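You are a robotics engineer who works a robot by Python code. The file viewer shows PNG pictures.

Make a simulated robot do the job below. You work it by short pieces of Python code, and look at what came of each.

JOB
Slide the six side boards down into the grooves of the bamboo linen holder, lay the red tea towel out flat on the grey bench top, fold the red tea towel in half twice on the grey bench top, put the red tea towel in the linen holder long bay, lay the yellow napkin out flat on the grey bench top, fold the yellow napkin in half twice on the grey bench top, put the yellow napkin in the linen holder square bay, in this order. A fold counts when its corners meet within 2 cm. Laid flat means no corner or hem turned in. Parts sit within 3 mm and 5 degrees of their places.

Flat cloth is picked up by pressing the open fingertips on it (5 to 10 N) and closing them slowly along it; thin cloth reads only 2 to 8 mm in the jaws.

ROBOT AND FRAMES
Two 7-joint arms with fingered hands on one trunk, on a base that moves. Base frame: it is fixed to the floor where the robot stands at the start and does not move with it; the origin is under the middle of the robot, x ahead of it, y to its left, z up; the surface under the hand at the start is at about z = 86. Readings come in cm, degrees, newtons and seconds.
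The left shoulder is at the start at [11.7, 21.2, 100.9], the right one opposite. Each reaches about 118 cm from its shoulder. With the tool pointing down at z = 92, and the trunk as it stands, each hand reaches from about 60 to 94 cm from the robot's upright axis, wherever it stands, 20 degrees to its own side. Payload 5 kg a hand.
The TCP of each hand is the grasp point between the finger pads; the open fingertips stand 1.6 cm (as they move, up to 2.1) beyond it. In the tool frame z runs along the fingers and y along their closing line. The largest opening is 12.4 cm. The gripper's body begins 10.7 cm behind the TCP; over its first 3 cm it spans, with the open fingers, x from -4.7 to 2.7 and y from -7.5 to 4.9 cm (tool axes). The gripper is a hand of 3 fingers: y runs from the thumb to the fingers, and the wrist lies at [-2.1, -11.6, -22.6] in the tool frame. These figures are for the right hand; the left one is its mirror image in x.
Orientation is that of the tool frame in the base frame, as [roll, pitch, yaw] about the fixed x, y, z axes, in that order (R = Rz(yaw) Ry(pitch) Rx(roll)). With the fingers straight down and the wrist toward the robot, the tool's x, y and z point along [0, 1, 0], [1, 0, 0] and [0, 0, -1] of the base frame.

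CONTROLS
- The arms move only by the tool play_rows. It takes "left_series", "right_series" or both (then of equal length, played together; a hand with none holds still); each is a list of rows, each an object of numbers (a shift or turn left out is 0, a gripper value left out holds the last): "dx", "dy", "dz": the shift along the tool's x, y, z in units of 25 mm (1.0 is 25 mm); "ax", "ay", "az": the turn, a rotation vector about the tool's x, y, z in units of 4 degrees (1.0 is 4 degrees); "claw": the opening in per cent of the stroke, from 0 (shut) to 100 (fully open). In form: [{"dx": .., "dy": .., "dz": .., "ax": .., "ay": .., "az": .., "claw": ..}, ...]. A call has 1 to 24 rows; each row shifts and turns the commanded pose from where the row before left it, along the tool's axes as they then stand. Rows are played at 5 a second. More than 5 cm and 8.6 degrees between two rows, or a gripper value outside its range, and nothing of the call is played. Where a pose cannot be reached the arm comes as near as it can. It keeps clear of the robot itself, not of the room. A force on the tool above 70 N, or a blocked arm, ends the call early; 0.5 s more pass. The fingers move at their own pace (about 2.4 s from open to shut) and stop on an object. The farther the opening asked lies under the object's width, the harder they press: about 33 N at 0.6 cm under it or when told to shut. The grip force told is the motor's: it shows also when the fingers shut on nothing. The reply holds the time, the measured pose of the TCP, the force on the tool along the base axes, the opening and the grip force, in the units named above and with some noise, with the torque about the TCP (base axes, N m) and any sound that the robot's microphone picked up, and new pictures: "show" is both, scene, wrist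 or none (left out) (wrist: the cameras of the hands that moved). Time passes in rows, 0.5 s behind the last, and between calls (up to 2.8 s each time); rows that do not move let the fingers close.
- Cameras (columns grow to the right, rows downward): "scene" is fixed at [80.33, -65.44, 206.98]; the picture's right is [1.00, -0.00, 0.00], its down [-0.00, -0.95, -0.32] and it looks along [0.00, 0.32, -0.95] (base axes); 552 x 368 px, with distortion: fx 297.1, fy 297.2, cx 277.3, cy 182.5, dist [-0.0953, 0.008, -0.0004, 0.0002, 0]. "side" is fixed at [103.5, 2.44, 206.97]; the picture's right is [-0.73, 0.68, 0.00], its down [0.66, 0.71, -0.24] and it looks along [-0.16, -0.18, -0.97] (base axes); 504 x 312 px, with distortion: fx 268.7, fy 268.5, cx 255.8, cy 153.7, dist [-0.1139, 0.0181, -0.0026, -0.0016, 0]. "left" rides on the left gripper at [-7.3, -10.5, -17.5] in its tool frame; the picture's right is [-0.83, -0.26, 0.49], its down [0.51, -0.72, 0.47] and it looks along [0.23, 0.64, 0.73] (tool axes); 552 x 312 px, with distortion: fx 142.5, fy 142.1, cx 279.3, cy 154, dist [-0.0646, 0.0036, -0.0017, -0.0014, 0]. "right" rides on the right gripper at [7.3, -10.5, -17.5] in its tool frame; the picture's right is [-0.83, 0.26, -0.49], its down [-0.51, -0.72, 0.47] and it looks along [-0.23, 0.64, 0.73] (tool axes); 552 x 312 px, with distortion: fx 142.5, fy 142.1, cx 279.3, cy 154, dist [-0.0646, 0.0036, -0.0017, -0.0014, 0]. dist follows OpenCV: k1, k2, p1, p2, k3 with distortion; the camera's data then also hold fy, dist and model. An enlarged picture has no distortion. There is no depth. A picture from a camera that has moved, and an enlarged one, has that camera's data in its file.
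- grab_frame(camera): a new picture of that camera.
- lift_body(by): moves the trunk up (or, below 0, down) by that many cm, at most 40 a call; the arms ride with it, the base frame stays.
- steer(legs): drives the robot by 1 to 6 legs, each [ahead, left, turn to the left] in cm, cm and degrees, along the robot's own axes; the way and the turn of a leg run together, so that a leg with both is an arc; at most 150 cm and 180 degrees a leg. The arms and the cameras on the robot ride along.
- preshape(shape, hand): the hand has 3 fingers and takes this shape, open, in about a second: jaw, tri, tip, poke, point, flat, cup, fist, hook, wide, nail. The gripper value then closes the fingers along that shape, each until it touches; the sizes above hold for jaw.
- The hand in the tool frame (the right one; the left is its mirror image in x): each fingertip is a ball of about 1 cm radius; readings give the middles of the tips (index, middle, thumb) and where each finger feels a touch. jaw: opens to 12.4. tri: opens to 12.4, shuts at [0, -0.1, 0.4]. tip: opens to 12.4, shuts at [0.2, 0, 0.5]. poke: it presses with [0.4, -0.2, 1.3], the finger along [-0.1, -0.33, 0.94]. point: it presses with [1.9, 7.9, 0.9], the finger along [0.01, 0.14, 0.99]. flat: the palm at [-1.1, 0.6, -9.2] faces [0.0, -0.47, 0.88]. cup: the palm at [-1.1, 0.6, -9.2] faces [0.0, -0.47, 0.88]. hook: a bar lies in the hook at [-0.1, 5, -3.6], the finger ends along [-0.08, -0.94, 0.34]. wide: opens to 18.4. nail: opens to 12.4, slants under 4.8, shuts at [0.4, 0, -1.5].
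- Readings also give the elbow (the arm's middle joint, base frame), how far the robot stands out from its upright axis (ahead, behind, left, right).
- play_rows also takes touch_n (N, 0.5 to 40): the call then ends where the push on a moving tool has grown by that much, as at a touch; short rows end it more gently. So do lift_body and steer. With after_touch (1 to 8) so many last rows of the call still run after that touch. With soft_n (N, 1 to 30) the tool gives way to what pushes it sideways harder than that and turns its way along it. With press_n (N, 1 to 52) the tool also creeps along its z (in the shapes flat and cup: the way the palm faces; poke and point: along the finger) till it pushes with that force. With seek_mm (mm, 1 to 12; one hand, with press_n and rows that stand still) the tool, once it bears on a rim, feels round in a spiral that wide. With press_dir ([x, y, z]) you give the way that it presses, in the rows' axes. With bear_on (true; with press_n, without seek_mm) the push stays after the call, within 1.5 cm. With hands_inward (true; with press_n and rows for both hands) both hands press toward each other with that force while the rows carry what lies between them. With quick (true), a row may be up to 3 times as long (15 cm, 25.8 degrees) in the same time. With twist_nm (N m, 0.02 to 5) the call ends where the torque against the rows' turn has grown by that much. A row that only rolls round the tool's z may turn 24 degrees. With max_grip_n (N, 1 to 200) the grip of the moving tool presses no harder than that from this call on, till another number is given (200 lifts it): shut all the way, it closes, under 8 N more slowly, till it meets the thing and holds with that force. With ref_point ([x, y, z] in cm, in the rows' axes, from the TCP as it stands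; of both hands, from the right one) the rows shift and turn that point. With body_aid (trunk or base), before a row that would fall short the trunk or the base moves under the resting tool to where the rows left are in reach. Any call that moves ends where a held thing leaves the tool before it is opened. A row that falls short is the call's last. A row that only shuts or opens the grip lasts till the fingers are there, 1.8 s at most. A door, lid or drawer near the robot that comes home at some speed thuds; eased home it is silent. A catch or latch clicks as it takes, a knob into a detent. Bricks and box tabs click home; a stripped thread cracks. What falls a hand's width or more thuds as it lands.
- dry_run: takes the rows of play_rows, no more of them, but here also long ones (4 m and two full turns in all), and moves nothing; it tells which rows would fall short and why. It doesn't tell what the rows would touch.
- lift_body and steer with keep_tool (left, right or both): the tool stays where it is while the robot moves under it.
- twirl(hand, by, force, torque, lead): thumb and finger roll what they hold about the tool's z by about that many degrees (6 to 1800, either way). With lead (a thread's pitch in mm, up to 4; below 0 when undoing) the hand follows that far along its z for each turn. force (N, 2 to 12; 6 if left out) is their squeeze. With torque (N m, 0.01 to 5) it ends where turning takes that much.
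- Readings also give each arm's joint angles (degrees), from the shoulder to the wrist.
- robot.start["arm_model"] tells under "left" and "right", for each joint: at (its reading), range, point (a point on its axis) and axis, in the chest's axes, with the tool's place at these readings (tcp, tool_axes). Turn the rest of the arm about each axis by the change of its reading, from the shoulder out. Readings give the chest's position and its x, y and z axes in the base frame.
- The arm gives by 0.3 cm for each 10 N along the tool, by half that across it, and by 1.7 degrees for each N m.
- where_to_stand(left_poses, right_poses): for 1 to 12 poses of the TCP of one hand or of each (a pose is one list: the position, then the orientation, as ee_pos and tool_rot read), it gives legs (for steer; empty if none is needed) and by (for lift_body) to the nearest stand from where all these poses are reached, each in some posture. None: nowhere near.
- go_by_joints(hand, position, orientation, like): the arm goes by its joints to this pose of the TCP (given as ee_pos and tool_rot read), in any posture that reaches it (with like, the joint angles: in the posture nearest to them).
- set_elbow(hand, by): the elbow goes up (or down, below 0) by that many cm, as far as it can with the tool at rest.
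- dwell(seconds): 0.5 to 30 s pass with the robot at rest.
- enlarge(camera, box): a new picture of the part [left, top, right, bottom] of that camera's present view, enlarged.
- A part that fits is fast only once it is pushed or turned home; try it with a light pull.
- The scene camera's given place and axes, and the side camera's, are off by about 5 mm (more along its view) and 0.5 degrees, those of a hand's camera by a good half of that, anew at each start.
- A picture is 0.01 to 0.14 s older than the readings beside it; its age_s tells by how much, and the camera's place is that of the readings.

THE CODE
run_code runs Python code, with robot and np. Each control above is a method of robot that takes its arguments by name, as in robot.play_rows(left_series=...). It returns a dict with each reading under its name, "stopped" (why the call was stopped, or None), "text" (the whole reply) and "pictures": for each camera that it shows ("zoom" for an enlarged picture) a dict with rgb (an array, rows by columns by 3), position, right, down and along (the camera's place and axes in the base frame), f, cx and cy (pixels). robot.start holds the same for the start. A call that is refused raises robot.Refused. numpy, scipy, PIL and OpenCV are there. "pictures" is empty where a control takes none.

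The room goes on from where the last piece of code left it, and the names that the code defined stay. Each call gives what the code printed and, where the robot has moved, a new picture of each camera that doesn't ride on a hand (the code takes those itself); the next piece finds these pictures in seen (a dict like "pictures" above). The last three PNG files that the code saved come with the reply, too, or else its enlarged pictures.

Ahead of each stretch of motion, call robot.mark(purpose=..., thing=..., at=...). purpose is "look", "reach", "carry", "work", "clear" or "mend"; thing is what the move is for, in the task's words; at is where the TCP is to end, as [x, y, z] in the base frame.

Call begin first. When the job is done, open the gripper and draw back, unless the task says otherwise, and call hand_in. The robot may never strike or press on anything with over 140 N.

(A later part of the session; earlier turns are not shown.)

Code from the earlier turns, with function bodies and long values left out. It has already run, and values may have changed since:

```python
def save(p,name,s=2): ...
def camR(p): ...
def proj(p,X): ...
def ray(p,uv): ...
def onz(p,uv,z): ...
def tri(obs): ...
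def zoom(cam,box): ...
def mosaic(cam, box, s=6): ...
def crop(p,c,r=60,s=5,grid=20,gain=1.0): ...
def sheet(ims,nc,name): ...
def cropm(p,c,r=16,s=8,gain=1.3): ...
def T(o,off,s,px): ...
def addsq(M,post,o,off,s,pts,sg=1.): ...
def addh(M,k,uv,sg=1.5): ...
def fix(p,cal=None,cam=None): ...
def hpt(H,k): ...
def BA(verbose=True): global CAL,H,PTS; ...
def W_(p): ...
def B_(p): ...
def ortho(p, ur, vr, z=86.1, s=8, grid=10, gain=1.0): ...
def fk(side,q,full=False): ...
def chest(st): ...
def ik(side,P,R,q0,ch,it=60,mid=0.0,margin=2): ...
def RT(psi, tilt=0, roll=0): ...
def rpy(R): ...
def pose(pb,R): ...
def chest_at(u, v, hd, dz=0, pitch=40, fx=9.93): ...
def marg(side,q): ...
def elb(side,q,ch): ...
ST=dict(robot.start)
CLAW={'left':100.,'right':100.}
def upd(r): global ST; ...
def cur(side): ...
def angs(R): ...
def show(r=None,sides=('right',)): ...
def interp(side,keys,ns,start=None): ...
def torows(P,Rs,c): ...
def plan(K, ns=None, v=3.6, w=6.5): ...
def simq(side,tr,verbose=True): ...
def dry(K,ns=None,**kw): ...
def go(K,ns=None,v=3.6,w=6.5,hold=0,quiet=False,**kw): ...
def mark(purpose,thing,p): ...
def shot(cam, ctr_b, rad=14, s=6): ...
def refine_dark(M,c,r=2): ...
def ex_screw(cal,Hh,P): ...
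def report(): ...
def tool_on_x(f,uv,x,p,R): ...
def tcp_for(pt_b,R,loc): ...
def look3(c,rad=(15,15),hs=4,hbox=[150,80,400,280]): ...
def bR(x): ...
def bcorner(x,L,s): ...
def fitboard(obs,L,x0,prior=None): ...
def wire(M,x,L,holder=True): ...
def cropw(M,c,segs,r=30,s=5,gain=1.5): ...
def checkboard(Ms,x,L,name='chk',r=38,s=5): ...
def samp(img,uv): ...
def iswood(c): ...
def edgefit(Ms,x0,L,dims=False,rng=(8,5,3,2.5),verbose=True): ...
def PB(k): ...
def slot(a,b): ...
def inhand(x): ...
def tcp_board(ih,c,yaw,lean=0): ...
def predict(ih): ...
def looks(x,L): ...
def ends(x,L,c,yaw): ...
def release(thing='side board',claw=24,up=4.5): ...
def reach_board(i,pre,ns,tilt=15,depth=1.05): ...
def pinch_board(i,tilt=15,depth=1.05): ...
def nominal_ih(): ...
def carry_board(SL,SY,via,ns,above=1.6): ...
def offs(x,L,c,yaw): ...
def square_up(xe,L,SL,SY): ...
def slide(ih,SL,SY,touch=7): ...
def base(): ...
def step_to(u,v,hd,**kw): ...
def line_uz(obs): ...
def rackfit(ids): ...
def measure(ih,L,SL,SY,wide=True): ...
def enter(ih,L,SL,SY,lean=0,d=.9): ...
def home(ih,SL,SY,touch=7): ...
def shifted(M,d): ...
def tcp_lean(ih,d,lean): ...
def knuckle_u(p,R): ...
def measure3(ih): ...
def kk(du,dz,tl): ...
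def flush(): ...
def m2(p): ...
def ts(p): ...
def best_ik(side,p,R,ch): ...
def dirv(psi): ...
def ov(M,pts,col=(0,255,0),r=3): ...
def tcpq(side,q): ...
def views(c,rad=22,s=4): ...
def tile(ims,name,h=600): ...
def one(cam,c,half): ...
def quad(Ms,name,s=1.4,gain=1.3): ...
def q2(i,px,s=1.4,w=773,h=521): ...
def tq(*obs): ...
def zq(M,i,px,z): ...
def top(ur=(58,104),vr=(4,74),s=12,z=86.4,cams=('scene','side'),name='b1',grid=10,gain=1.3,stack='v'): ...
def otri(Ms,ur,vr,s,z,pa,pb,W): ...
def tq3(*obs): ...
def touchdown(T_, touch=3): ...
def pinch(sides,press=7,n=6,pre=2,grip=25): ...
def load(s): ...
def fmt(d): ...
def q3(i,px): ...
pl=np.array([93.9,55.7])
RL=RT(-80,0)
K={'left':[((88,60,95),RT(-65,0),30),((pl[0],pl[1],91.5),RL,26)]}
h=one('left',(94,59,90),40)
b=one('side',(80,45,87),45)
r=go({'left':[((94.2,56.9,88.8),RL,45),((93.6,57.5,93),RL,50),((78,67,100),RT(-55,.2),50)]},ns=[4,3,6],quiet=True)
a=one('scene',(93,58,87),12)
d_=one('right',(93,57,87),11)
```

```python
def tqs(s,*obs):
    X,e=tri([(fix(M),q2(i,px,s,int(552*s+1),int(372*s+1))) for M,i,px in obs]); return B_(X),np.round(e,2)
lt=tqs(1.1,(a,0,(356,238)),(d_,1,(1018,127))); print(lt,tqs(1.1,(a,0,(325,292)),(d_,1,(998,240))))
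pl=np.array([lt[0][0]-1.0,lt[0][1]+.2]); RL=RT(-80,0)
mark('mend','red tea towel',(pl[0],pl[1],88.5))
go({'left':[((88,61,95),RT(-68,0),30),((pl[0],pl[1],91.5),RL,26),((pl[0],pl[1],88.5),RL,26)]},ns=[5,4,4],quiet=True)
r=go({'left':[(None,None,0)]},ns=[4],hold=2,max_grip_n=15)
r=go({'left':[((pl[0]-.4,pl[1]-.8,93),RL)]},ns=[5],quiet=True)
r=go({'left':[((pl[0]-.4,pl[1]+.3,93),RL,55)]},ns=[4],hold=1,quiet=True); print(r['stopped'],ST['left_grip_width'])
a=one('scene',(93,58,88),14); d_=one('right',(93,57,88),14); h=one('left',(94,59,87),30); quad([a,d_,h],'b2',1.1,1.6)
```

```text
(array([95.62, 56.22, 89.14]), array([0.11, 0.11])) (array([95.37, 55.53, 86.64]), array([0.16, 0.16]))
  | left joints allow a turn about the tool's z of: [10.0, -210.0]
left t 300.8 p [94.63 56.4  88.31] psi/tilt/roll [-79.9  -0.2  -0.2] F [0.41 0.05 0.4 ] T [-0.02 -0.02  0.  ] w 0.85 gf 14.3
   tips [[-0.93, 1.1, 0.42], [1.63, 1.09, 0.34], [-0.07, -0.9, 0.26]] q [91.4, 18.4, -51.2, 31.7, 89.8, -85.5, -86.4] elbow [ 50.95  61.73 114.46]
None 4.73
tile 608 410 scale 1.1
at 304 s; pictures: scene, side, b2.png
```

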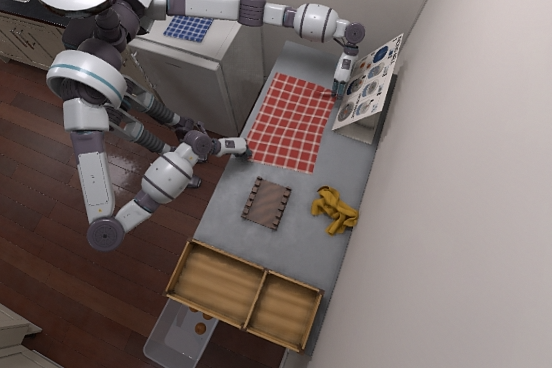

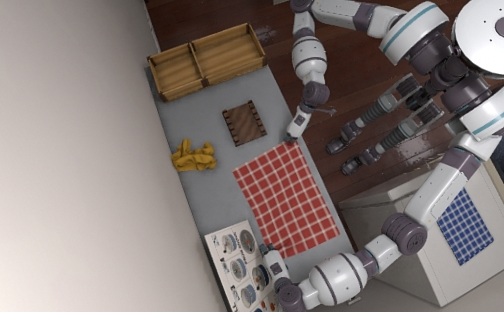

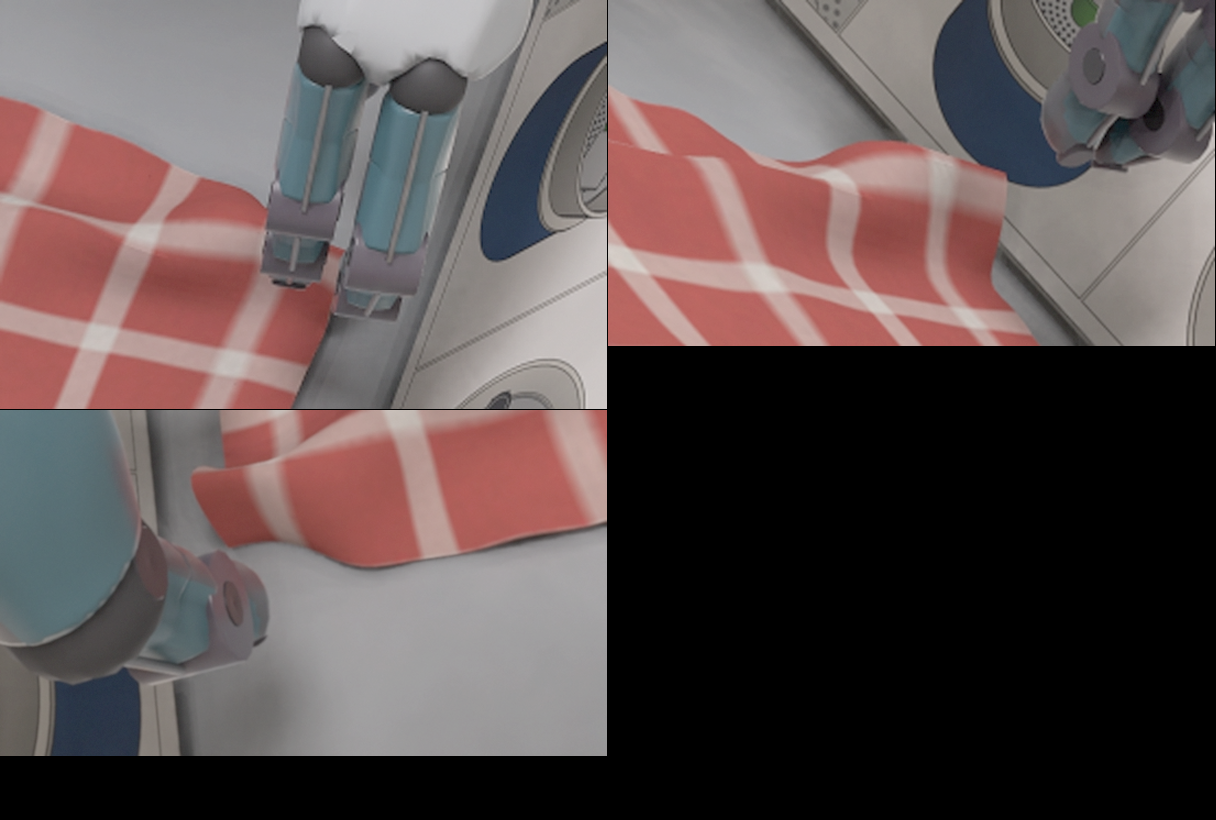

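```python
def zs(s,M,i,px,z): return B_(onz(fix(M),q2(i,px,s,int(552*s+1),int(372*s+1)),z))
for nm,px in [('leg far bottom',(230,546)),('hem at stripe',(295,545)),('hem bulge',(372,567)),('hem at stripe2',(440,558))]: print(nm,zs(1.1,h,2,px,86.5))
print('top',tqs(1.1,(d_,1,(1007,174)),(h,2,(197,468))),'foot',zs(1.1,d_,1,(994,275),86.5))
print('x1',tqs(1.1,(d_,1,(938,165)),(h,2,(258,468))),'x2',tqs(1.1,(d_,1,(835,175)),(a,0,(140,235))))
h2=one('left',(94,57,87),12); save((255*(h2['rgb']/255.)**(1/1.6)).astype(np.uint8),'b1',1.4)
```

```text
leg far bottom [96.17 57.38 86.5 ]
hem at stripe [93.86 57.96 86.5 ]
hem bulge [91.55 59.26 86.5 ]
hem at stripe2 [89.49 59.52 86.5 ]
top (array([95.52, 55.71, 89.43]), array([0.09, 0.09])) foot [96.19 55.48 86.5 ]
x1 (array([93.48, 56.26, 88.85]), array([0.29, 0.29])) x2 (array([88.71, 55.2 , 87.85]), array([0.11, 0.11]))
at 304 s; pictures: b1.png
```

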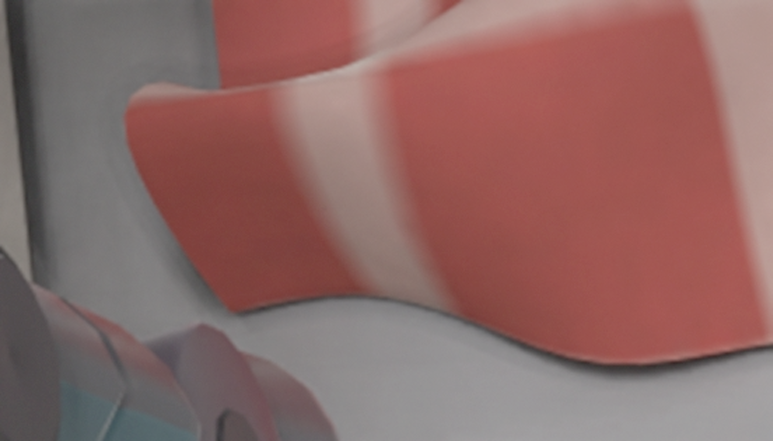

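```python
Ms=top((56,104),(2,70),s=10,stack='h',name='c1')
Ma=one('left',(95,56,87.5),40); Mb=one('scene',(95,56,87.5),30); Mc=one('side',(95,56,87.5),26)
g=robot.grab_frame(camera='left')['pictures']['left']
quad([Ma,Mb,Mc,g['rgb']],'c2',s=1.2)
show(None,('left','right'))
```

```text
tile 663 447 scale 1.2
left t 303.7 p [94.3  56.63 93.  ] psi/tilt/roll [-80.5  -0.3  -0.1] F [-0.93  0.18 -1.3 ] T [-0.04  0.01  0.01] w 4.73 gf 0.1
   tips [[-0.85, 3.47, 0.52], [1.59, 3.52, 0.47], [-0.03, -3.58, 0.48]] q [93.0, 21.1, -52.3, 37.1, 91.5, -87.7, -82.6] elbow [ 50.54  63.76 115.77]
right t 303.7 p [65.34 11.32 87.97] psi/tilt/roll [29.68  6.3   0.2 ] F [-0.06 -0.13  0.3 ] T [ 0.04 -0.    0.  ] w 0.15 gf 25.0
   tips [[0.81, 0.96, 0.38], [-1.5, 0.46, 0.13], [-0.03, 0.0, 0.04]] q [48.5, 63.9, -50.5, 136.7, 26.1, -63.0, 51.5] elbow [ 39.44 -39.45 108.87]
at 304 s; pictures: c1.png, c2.png
```

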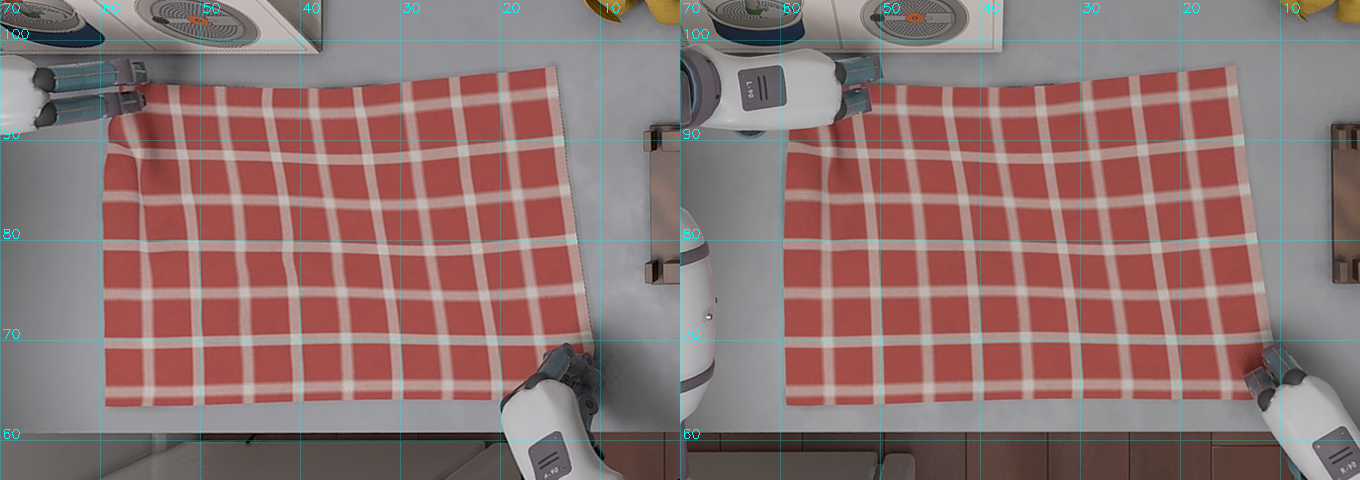

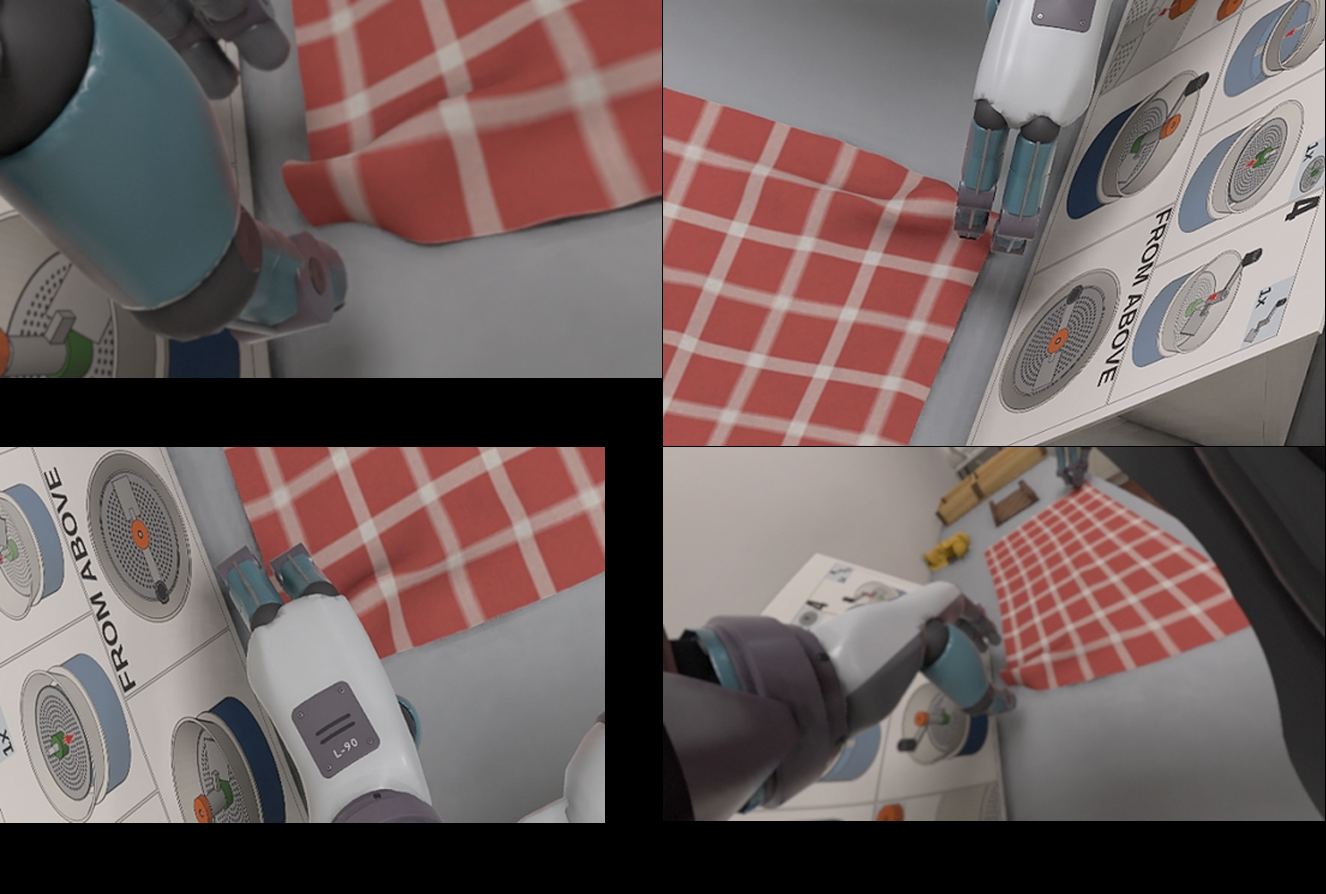

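```python
print(CLAW)
th=np.array(ST['left_fingertips'][2]); print(th)
R=RT(-78,10)
p0=tcp_for((93.0,57.7,90.3),R,th); p1=tcp_for((93.0,57.7,87.0),R,th); p2=p1+[0.2,3.4,0]
print(p0,p1,p2)
dry({'left':[(p0,R,None),(p1,R,None),(p2,R,None)]},ns=[3,3,4])
for px in [(315,226),(375,227),(413,243),(470,238),(520,228),(285,172),(345,160),(455,120)]:
    print(px,zs(1.2,Ma,0,px,86.4).round(1),zs(1.2,Ma,0,px,88).round(1))
```

```text
{'left': 55.0, 'right': 0.0}
[-0.03 -3.58  0.48]
[93.75 54.34 91.39] [93.75 54.34 88.09] [93.95 57.74 88.09]
ns [3 3 4]
left sim: max err 0.00 min margin 27 elbow zmin 112 end q [ 90.  20. -47.  29.  97. -86. -91.] elbow [ 50.02  63.06 113.39]
every row is in reach
left fingertips at the last pose, as now bent (base frame): [[107.1, 15.9, 88.3], [109.4, 15.5, 88.3], [109.2, 24.2, 86.9]]
(315, 226) [96.2 57.4 86.4] [95.5 57.9 88. ]
(375, 227) [93.6 58.1 86.4] [93.1 58.6 88. ]
(413, 243) [92.3 59.  86.4] [91.8 59.5 88. ]
(470, 238) [90.2 59.4 86.4] [89.8 59.8 88. ]
(520, 228) [88.4 59.5 86.4] [88.2 59.9 88. ]
(285, 172) [97.2 54.7 86.4] [96.4 55.4 88. ]
(345, 160) [94.3 55.  86.4] [93.7 55.7 88. ]
(455, 120) [89.4 54.9 86.4] [89.1 55.6 88. ]
at 304 s; pictures: scene, side
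```

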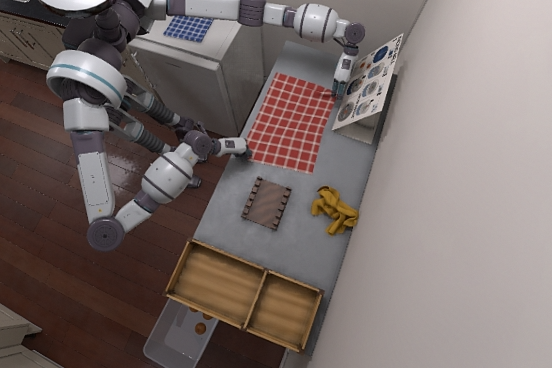

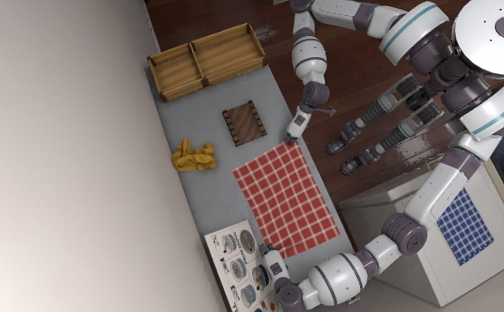

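```python
R=RT(-78,10)
p0=tcp_for((92.8,57.6,90.3),R,th); p1=tcp_for((92.8,57.6,86.9),R,th)
mark('work','red tea towel',p1+[0.2,3.4,0])
r=go({'left':[(p0,R,None)]},ns=[3],quiet=True)
r=go({'left':[(p1,R,None)]},ns=[7],touch_n=2.5); print(load('left'))
Ma=one('left',(95,57,87.5),40)
p,_=cur('left')
dn=(R.T@np.array([0,0,-1.])).tolist()
r=go({'left':[(p+[0.3,3.4,0],R,None)]},ns=[7],press_n=3,press_dir=dn); print(load('left'))
Mb=one('left',(95,59,87.5),40); Mc=one('scene',(95,58,87.5),30); Md=one('side',(95,58,87.5),26)
quad([Ma,Mb,Mc,Md],'c3',s=1.2)
```

```text
STOPPED: stopped in row 7 (left hand): the force on the tool changed by as much as was asked; the commanded pose now lies on the row's line, as far along as the tool got
  | left joints allow a turn about the tool's z of: [10.0, -220.0]
  | stopped in row 7 (left hand): the force on the tool changed by as much as was asked; the commanded pose now lies on the row's line, as far along as the tool got
left t 307.1 p [93.43 54.31 88.44] psi/tilt/roll [-77.92   9.8    0.1 ] F [ 0.08  0.35 -0.3 ] T [-0.03 -0.01  0.  ] w 6.56 gf 0.0
   tips [[-0.83, 4.25, 0.47], [1.64, 4.37, 0.47], [-0.01, -4.42, 0.4]] q [86.3, 21.8, -46.3, 39.2, 96.2, -83.7, -84.3] elbow [ 48.49  64.24 110.88]
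{'N': np.float64(0.0), 'Fy': np.float64(-0.1), 'y': np.float64(345.33), 'x': np.float64(42.94), 'tilt': np.float64(9.8), 'w': 6.56, 'z': np.float64(88.44), 'tips': [[4.25, 0.47], [4.37, 0.47], [-4.42, 0.4]]}
  | left joints allow a turn about the tool's z of: [0.0, -210.0]
left t 309.0 p [93.73 57.59 88.58] psi/tilt/roll [-77.84  10.1    0.2 ] F [ 0.08 -1.04  3.9 ] T [0.18 0.11 0.04] w 6.81 gf 0.0
   tips [[-0.83, 4.25, 0.47], [1.64, 4.37, 0.47], [-0.01, -4.6, 0.28]] q [88.9, 20.6, -45.4, 30.7, 96.1, -86.1, -90.1] elbow [ 49.73  63.14 112.78]
{'N': np.float64(0.0), 'Fy': np.float64(-0.1), 'y': np.float64(-2114.19), 'x': np.float64(-689.43), 'tilt': np.float64(10.1), 'w': 6.81, 'z': np.float64(88.58), 'tips': [[4.25, 0.47], [4.37, 0.47], [-4.6, 0.28]]}
tile 663 447 scale 1.2
at 309 s; pictures: scene, side, c3.png
```

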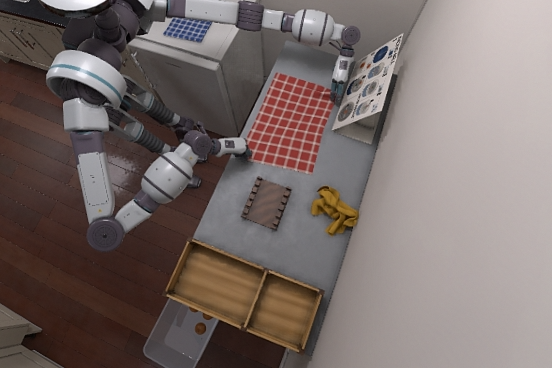

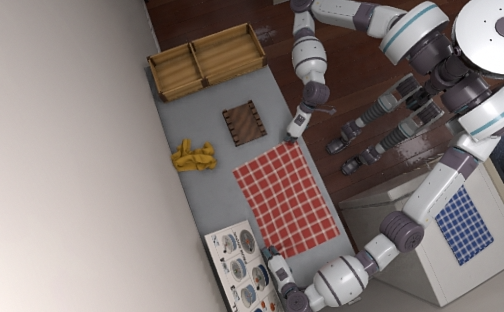

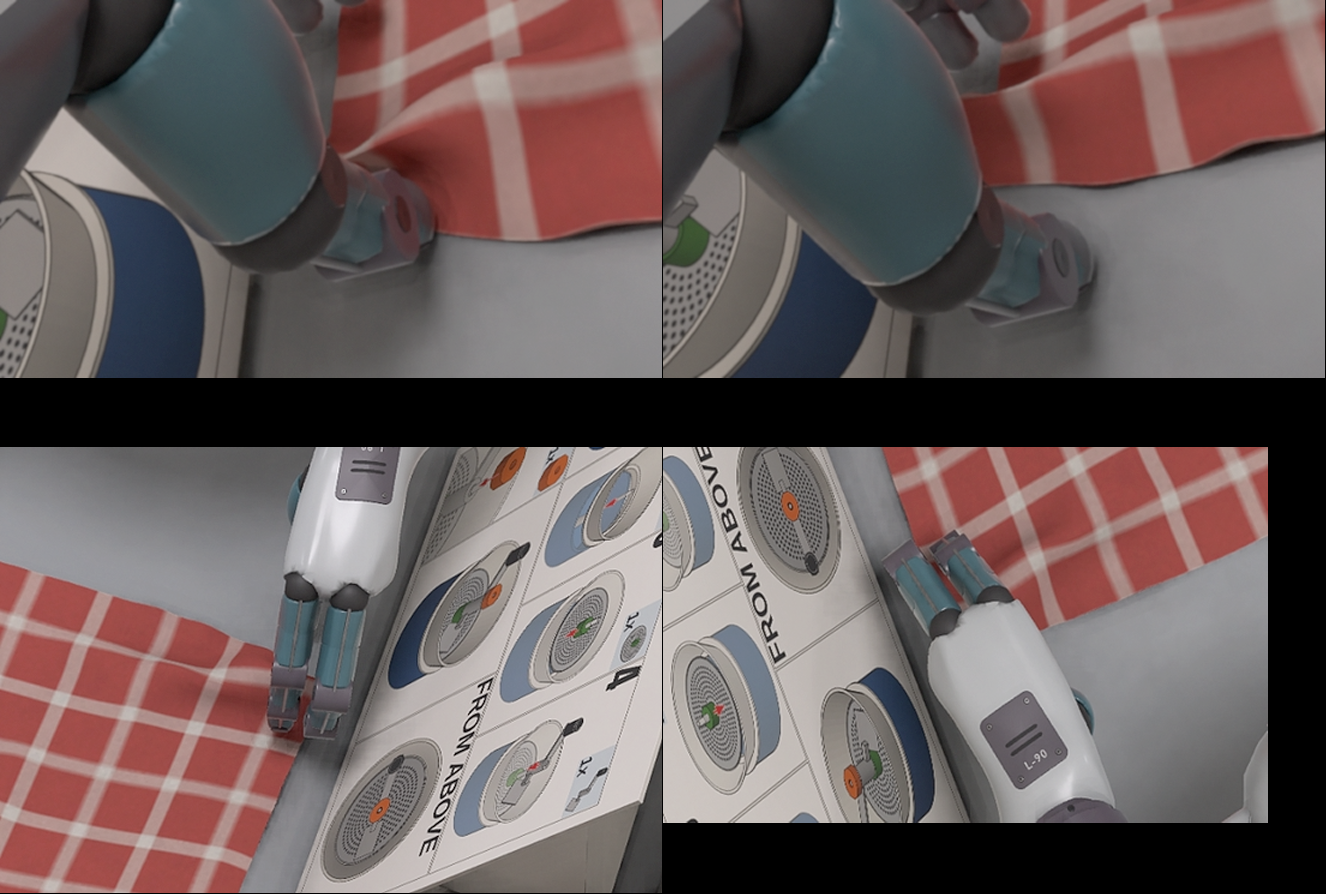

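```python
for px in [(985,185),(1040,186),(1090,185),(1140,180),(1190,167),(1250,145),(1320,133),(975,98),(1020,88),(1080,60),(1150,35)]:
    print(px,zs(1.2,Mb,1,px,86.4).round(1),zs(1.2,Mb,1,px,87.2).round(1),zs(1.2,Mb,1,px,88.5).round(1))
for px in [(440,235),(520,240),(580,232),(655,222)]:
    print(px,zs(1.2,Ma,0,px,86.4).round(1))
p,R=cur('left')
for t in ST['left_fingertips']: print(p+B_(R@np.array(t)))
print(ST['text'])
```

```text
(985, 185) [96.1 58.4 86.4] [95.5 58.9 87.2] [94.6 59.7 88.5]
(1040, 186) [93.8 59.  86.4] [93.3 59.5 87.2] [92.6 60.2 88.5]
(1090, 185) [91.9 59.5 86.4] [91.5 59.9 87.2] [90.9 60.6 88.5]
(1140, 180) [90.2 59.8 86.4] [89.9 60.2 87.2] [89.4 60.9 88.5]
(1190, 167) [88.6 59.8 86.4] [88.3 60.2 87.2] [88.  60.9 88.5]
(1250, 145) [86.7 59.6 86.4] [86.6 60.  87.2] [86.3 60.7 88.5]
(1320, 133) [84.8 59.8 86.4] [84.7 60.2 87.2] [84.6 60.9 88.5]
(975, 98) [96.8 54.4 86.4] [96.2 55.1 87.2] [95.2 56.2 88.5]
(1020, 88) [94.6 54.7 86.4] [94.1 55.3 87.2] [93.3 56.4 88.5]
(1080, 60) [92.  54.4 86.4] [91.6 55.1 87.2] [90.9 56.2 88.5]
(1150, 35) [89.1 54.4 86.4] [88.8 55.1 87.2] [88.4 56.2 88.5]
(440, 235) [91.7 59.1 86.4]
(520, 240) [89.3 59.7 86.4]
(580, 232) [87.6 59.8 86.4]
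(655, 222) [85.7 59.9 86.4]
[93.82 53.25 88.86]
[96.26 53.65 88.89]
[92.77 61.97 87.5 ]
time_s: 309.0
left_ee_pos: [108.21, 19.8, 88.58]
left_tool_rot: [169.9, -0.2, -9.0]
left_force: [-0.3, -1.0, 3.9]
left_torque: [0.21, 0.04, 0.04]
left_grip_width: 6.81
left_finger_force: 0.0
left_shape: jaw
left_fingertips: [[-0.83, 4.25, 0.47], [1.64, 4.37, 0.47], [-0.01, -4.6, 0.28]]
left_touch: [-, -, [-0.53, -5.18, 1.58]]
left_joint angles: [88.9, 20.6, -45.4, 30.7, 96.1, -86.1, -90.1]
left_elbow: [69.2, 40.88, 112.78]
right_ee_pos: [64.97, -13.1, 87.98]
right_tool_rot: [173.7, -0.2, 98.5]
right_force: [0.1, 0.8, 0.2]
right_torque: [0.02, -0.05, -0.03]
right_grip_width: 0.15
right_finger_force: 24.8
right_shape: jaw
right_fingertips: [[0.81, 0.96, 0.38], [-1.5, 0.46, 0.13], [-0.03, 0.0, 0.04]]
right_joint angles: [48.5, 63.9, -50.5, 136.7, 26.1, -63.0, 51.5]
right_elbow: [22.51, -51.04, 108.87]
left joints allow a turn about the tool's z of: [0.0, -210.0]
trunk travel left (down, up): [-47.8, 8.5]
robot x, y, heading: [15.07, 14.47, -9.7]
stands out: [96.7, 26.0, 47.8, 71.7]
chest position: [19.01, 13.67, 129.63]
chest axes: [[0.9106, -0.1565, -0.3825], [0.1695, 0.9855, 0.0004], [0.3769, -0.0652, 0.924]]
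at 309 s; pictures: none, as the robot has not moved
```

```python
R=RT(-80,10); ct=np.array([-0.4,-5.0,1.55])
p,_=cur('left')
p1=tcp_for((93.4,56.9,85.9),R,ct); print(p1)
mark('work','red tea towel',p1+[0.2,3.6,0.4])
r=go({'left':[(p+[0,-0.6,2.6],R,None),(p1+[0,0.3,3.4],R,None),(p1+[0,0,1.8],R,None)]},ns=[2,2,2],quiet=True)
r=go({'left':[(p1,R,None)]},ns=[4],touch_n=3,quiet=True); show(None,('left',))
Ma=one('left',(95,57,87.5),40)
p,_=cur('left')
dn=(R.T@np.array([0,0,-1.])).tolist()
r=go({'left':[(p+[0.2,3.6,0],R,None)]},ns=[8],press_n=3.5,press_dir=dn)
Mb=one('left',(95,59,87.5),44); Mc=one('scene',(93,56,87.5),30); Md=one('side',(93,56,87.5),26)
quad([Ma,Mb,Mc,Md],'c4',s=1.2)
```

```text
[94.6  52.39 88.29]
left t 312.2 p [94.63 52.64 88.58] psi/tilt/roll [-79.64  10.1    0.2 ] F [0.8  0.42 0.6 ] T [ 0.01  0.03 -0.02] w 6.77 gf 0.1
   tips [[-0.83, 4.25, 0.47], [1.64, 4.37, 0.47], [-0.03, -4.58, 0.35]] q [88.0, 18.1, -44.6, 33.7, 94.0, -85.3, -87.3] elbow [ 50.2   61.41 111.98]
  | left joints allow a turn about the tool's z of: [0.0, -210.0]
left t 314.3 p [94.91 56.02 88.68] psi/tilt/roll [-80.13  10.1   -0.41] F [-0.73 -2.    4.2 ] T [0.13 0.03 0.04] w 6.89 gf 0.0
   tips [[-0.83, 4.25, 0.47], [1.64, 4.37, 0.47], [-0.05, -4.53, 0.34]] q [92.4, 15.5, -44.2, 20.8, 93.4, -88.2, -95.2] elbow [ 52.3   59.95 115.16]
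tile 663 447 scale 1.2
at 314 s; pictures: scene, side, c4.png
```

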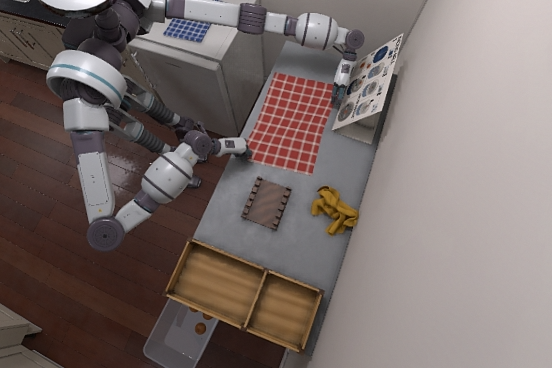

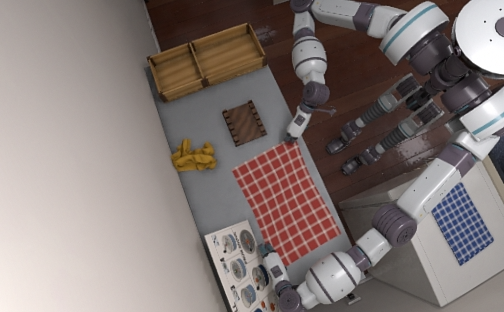

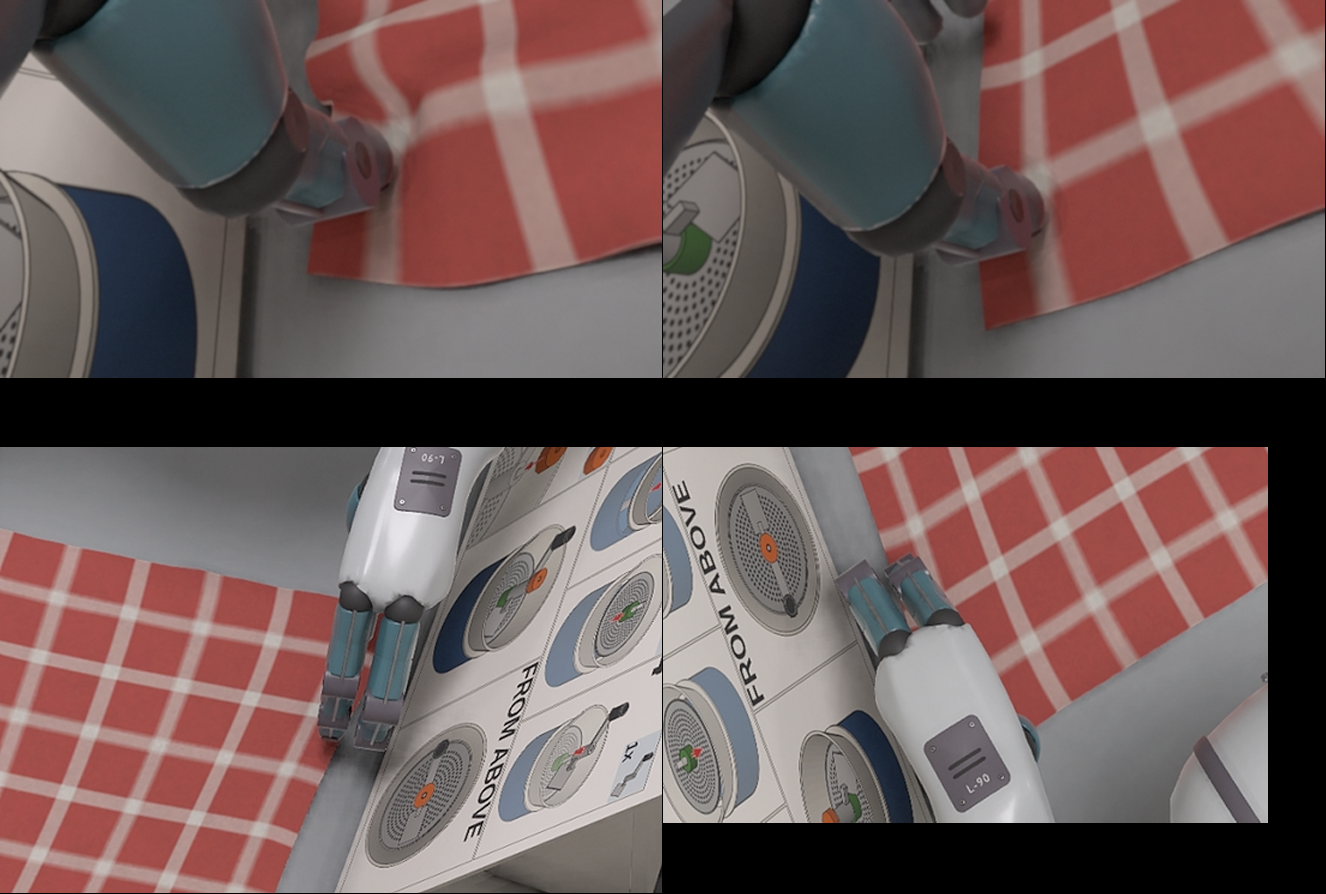

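```python
Ms=top((56,104),(2,70),s=10,stack='h',name='c1')
print(zs(1.2,Mb,1,(986,330),86.4))
```

```text
[95.94 63.37 86.4 ]
at 314 s; pictures: c1.png
```

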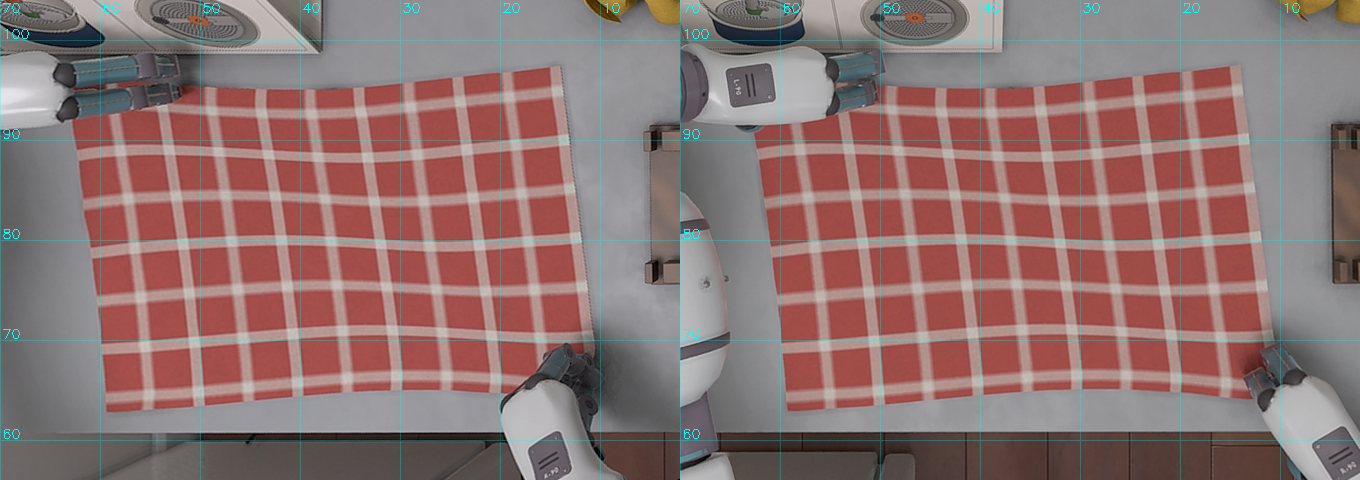

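```python
Ma=one('right',(65,11.5,87),40); Mb=one('scene',(65,11.5,87.5),26); Mc=one('side',(65,11.5,87.5),24)
g=robot.grab_frame(camera='right')['pictures']['right']
quad([Ma,Mb,Mc,g['rgb']],'c2',s=1.2)
```

```text
tile 663 447 scale 1.2
at 314 s; pictures: c2.png
```

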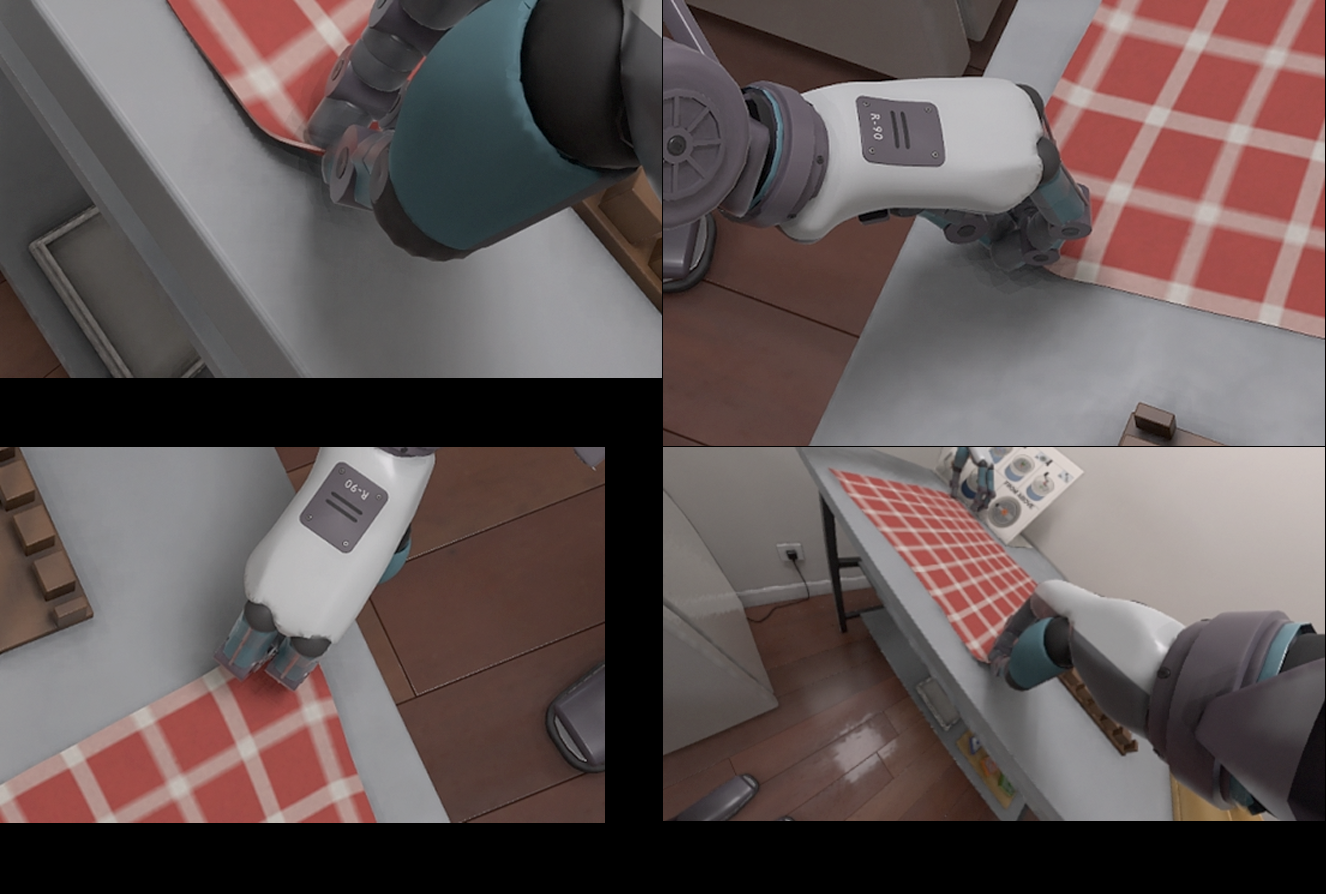

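```python
pl,Rl=cur('left'); pr,Rr=cur('right')
R0=RT(0,0); R1=RT(0,25)
K={'left':[(pl+[-0.5,0,3],Rl,None),((88,57.5,93),RT(-45,3),50),((79.5,58.2,91),R0,50),((79.5,58.2,87.6),R0,None),((90,58.2,104),R0,None),((72,58.2,89),R1,None)],
   'right':[(pr+[0,0,0.3],Rr,30),((68,11.5,93),RT(20,3),50),((80.7,15.3,91),R0,50),((80.7,15.3,87.6),R0,None),((90,15.3,104),R0,None),((72,15.3,89),R1,None)]}
for s in K:
    for n in (4,5,6):
        tr,rows,ns=plan({s:K[s][:n]},[4,6,8,3,8,10][:n]); simq(s,tr[s])
```

```text
left sim: max err 0.00 min margin 19 elbow zmin 108 end q [ 68.  50. -53. 102.  44. -64.  34.] elbow [ 28.23  79.85 107.53]
left sim: max err 0.00 min margin 19 elbow zmin 108 end q [ 88.  42. -56.  89.  54. -73.  27.] elbow [ 38.91  76.88 115.25]
left sim: max err 0.00 min margin 19 elbow zmin 108 end q [ 51.  64. -51. 121.   9. -43.  63.] elbow [ 15.12  84.4  109.56]
right sim: max err 0.00 min margin 6 elbow zmin 107 end q [ 71.  47. -63. 115.  28. -84.  72.] elbow [ 52.13 -27.63 107.15]
right sim: max err 0.00 min margin 6 elbow zmin 107 end q [ 92.  46. -66. 106.  45. -87.  65.] elbow [ 58.5  -25.46 117.96]
right sim: max err 0.00 min margin 6 elbow zmin 107 end q [ 69.  52. -80. 133.  -8. -90.  91.] elbow [ 49.2  -30.96 107.23]
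at 314 s; pictures: none, as the robot has not moved
```

```python
mark('clear','red tea towel',(80.7,15.3,93))
pl,Rl=cur('left'); pr,Rr=cur('right')
K={'left':[(pl+[0,0,1.0],Rl,None),(pl+[-0.6,0,3.6],Rl,None),((88,57.5,94),RT(-45,3),50),((79.5,58.2,93),R0,50)],
   'right':[(pr+[0,0,0.3],Rr,20),(pr+[-0.3,-0.2,3.2],Rr,32),((70,12.5,94),RT(18,3),50),((80.7,15.3,93),R0,50)]}
r=go(K,ns=[3,3,6,8],hold=3)
Ms=top((56,104),(2,70),s=10,stack='h',name='c1')
Ma=robot.grab_frame(camera='left')['pictures']['left'];Mb=robot.grab_frame(camera='right')['pictures']['right']
quad([Ma,Mb],'c2',s=1.2)
```

```text
| left joints allow a turn about the tool's z of: [200.0, -70.0]
  | right joints allow a turn about the tool's z of: [100.0, -240.0]
left t 318.9 p [79.47 58.22 92.62] psi/tilt/roll [-0.1  0.5  0.3] F [ 0.54  0.53 -0.2 ] T [-0.   -0.02 -0.01] w 6.33 gf 0.1
   tips [[-0.84, 4.07, 0.51], [1.66, 4.05, 0.48], [-0.01, -4.19, 0.46]] q [65.9, 47.6, -43.4, 104.6, 44.3, -71.6, 30.1] elbow [ 28.53  78.69 105.75]
right t 318.9 p [80.55 15.32 92.83] psi/tilt/roll [ 0.3 -0.   0.1] F [-0.28 -0.11  0.  ] T [-0.02  0.03 -0.01] w 6.13 gf 0.0
   tips [[0.75, 4.07, 0.55], [-1.58, 4.12, 0.48], [-0.03, -4.3, 0.38]] q [65.5, 43.4, -49.2, 118.0, 28.3, -92.3, 63.1] elbow [ 51.18 -26.11 103.4 ]
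tile 663 447 scale 1.2
at 319 s; pictures: scene, side, c1.png, c2.png
```

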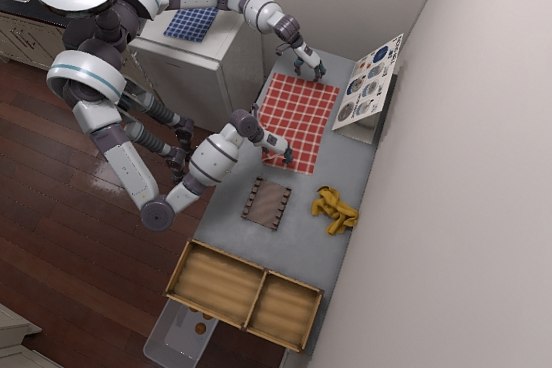

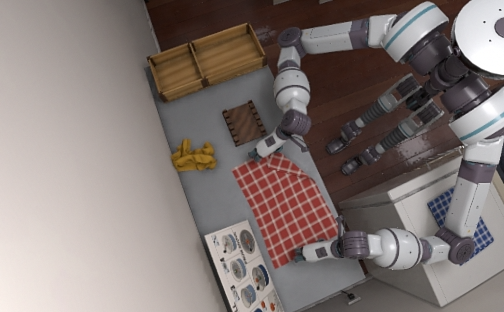

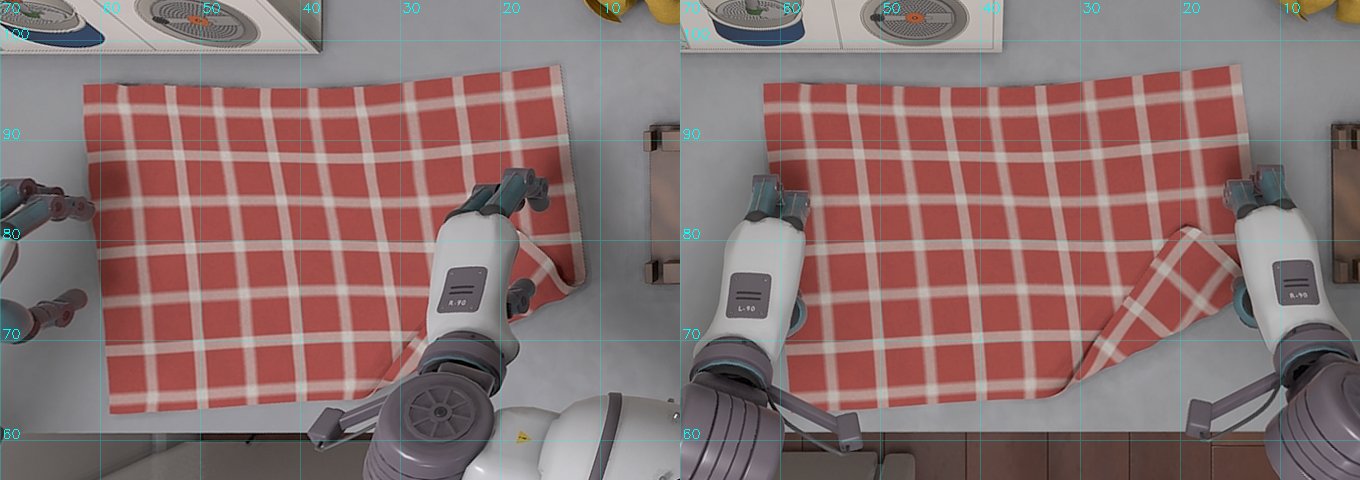

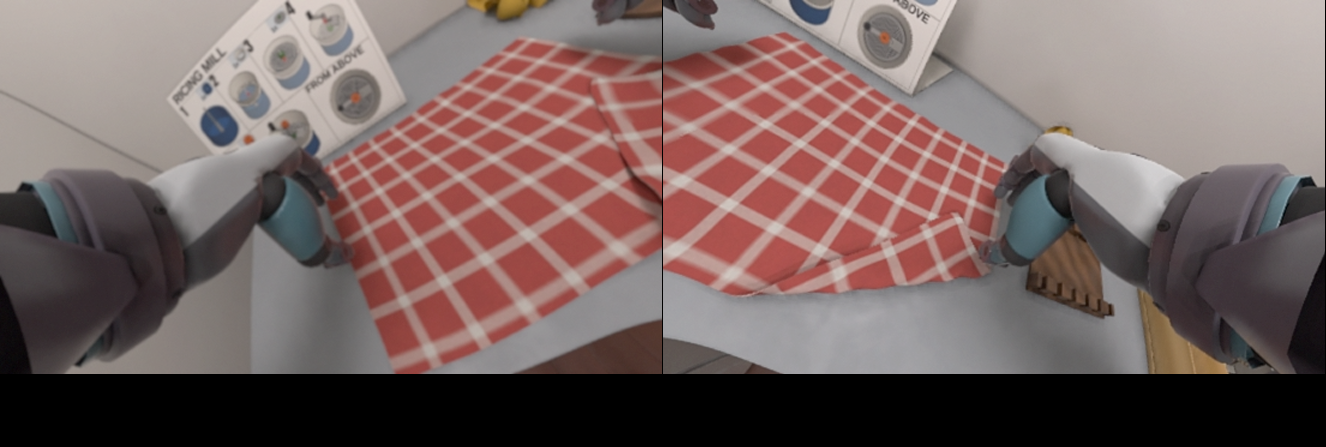

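```python
Ma=one('right',(76,18,87),44); Mb=one('scene',(76,18,87),26); Mc=one('side',(76,18,87),24); Md=one('left',(76,20,87),32)
quad([Ma,Mb,Mc,Md],'c2',s=1.3)
```

```text
tile 718 484 scale 1.3
at 319 s; pictures: c2.png
```

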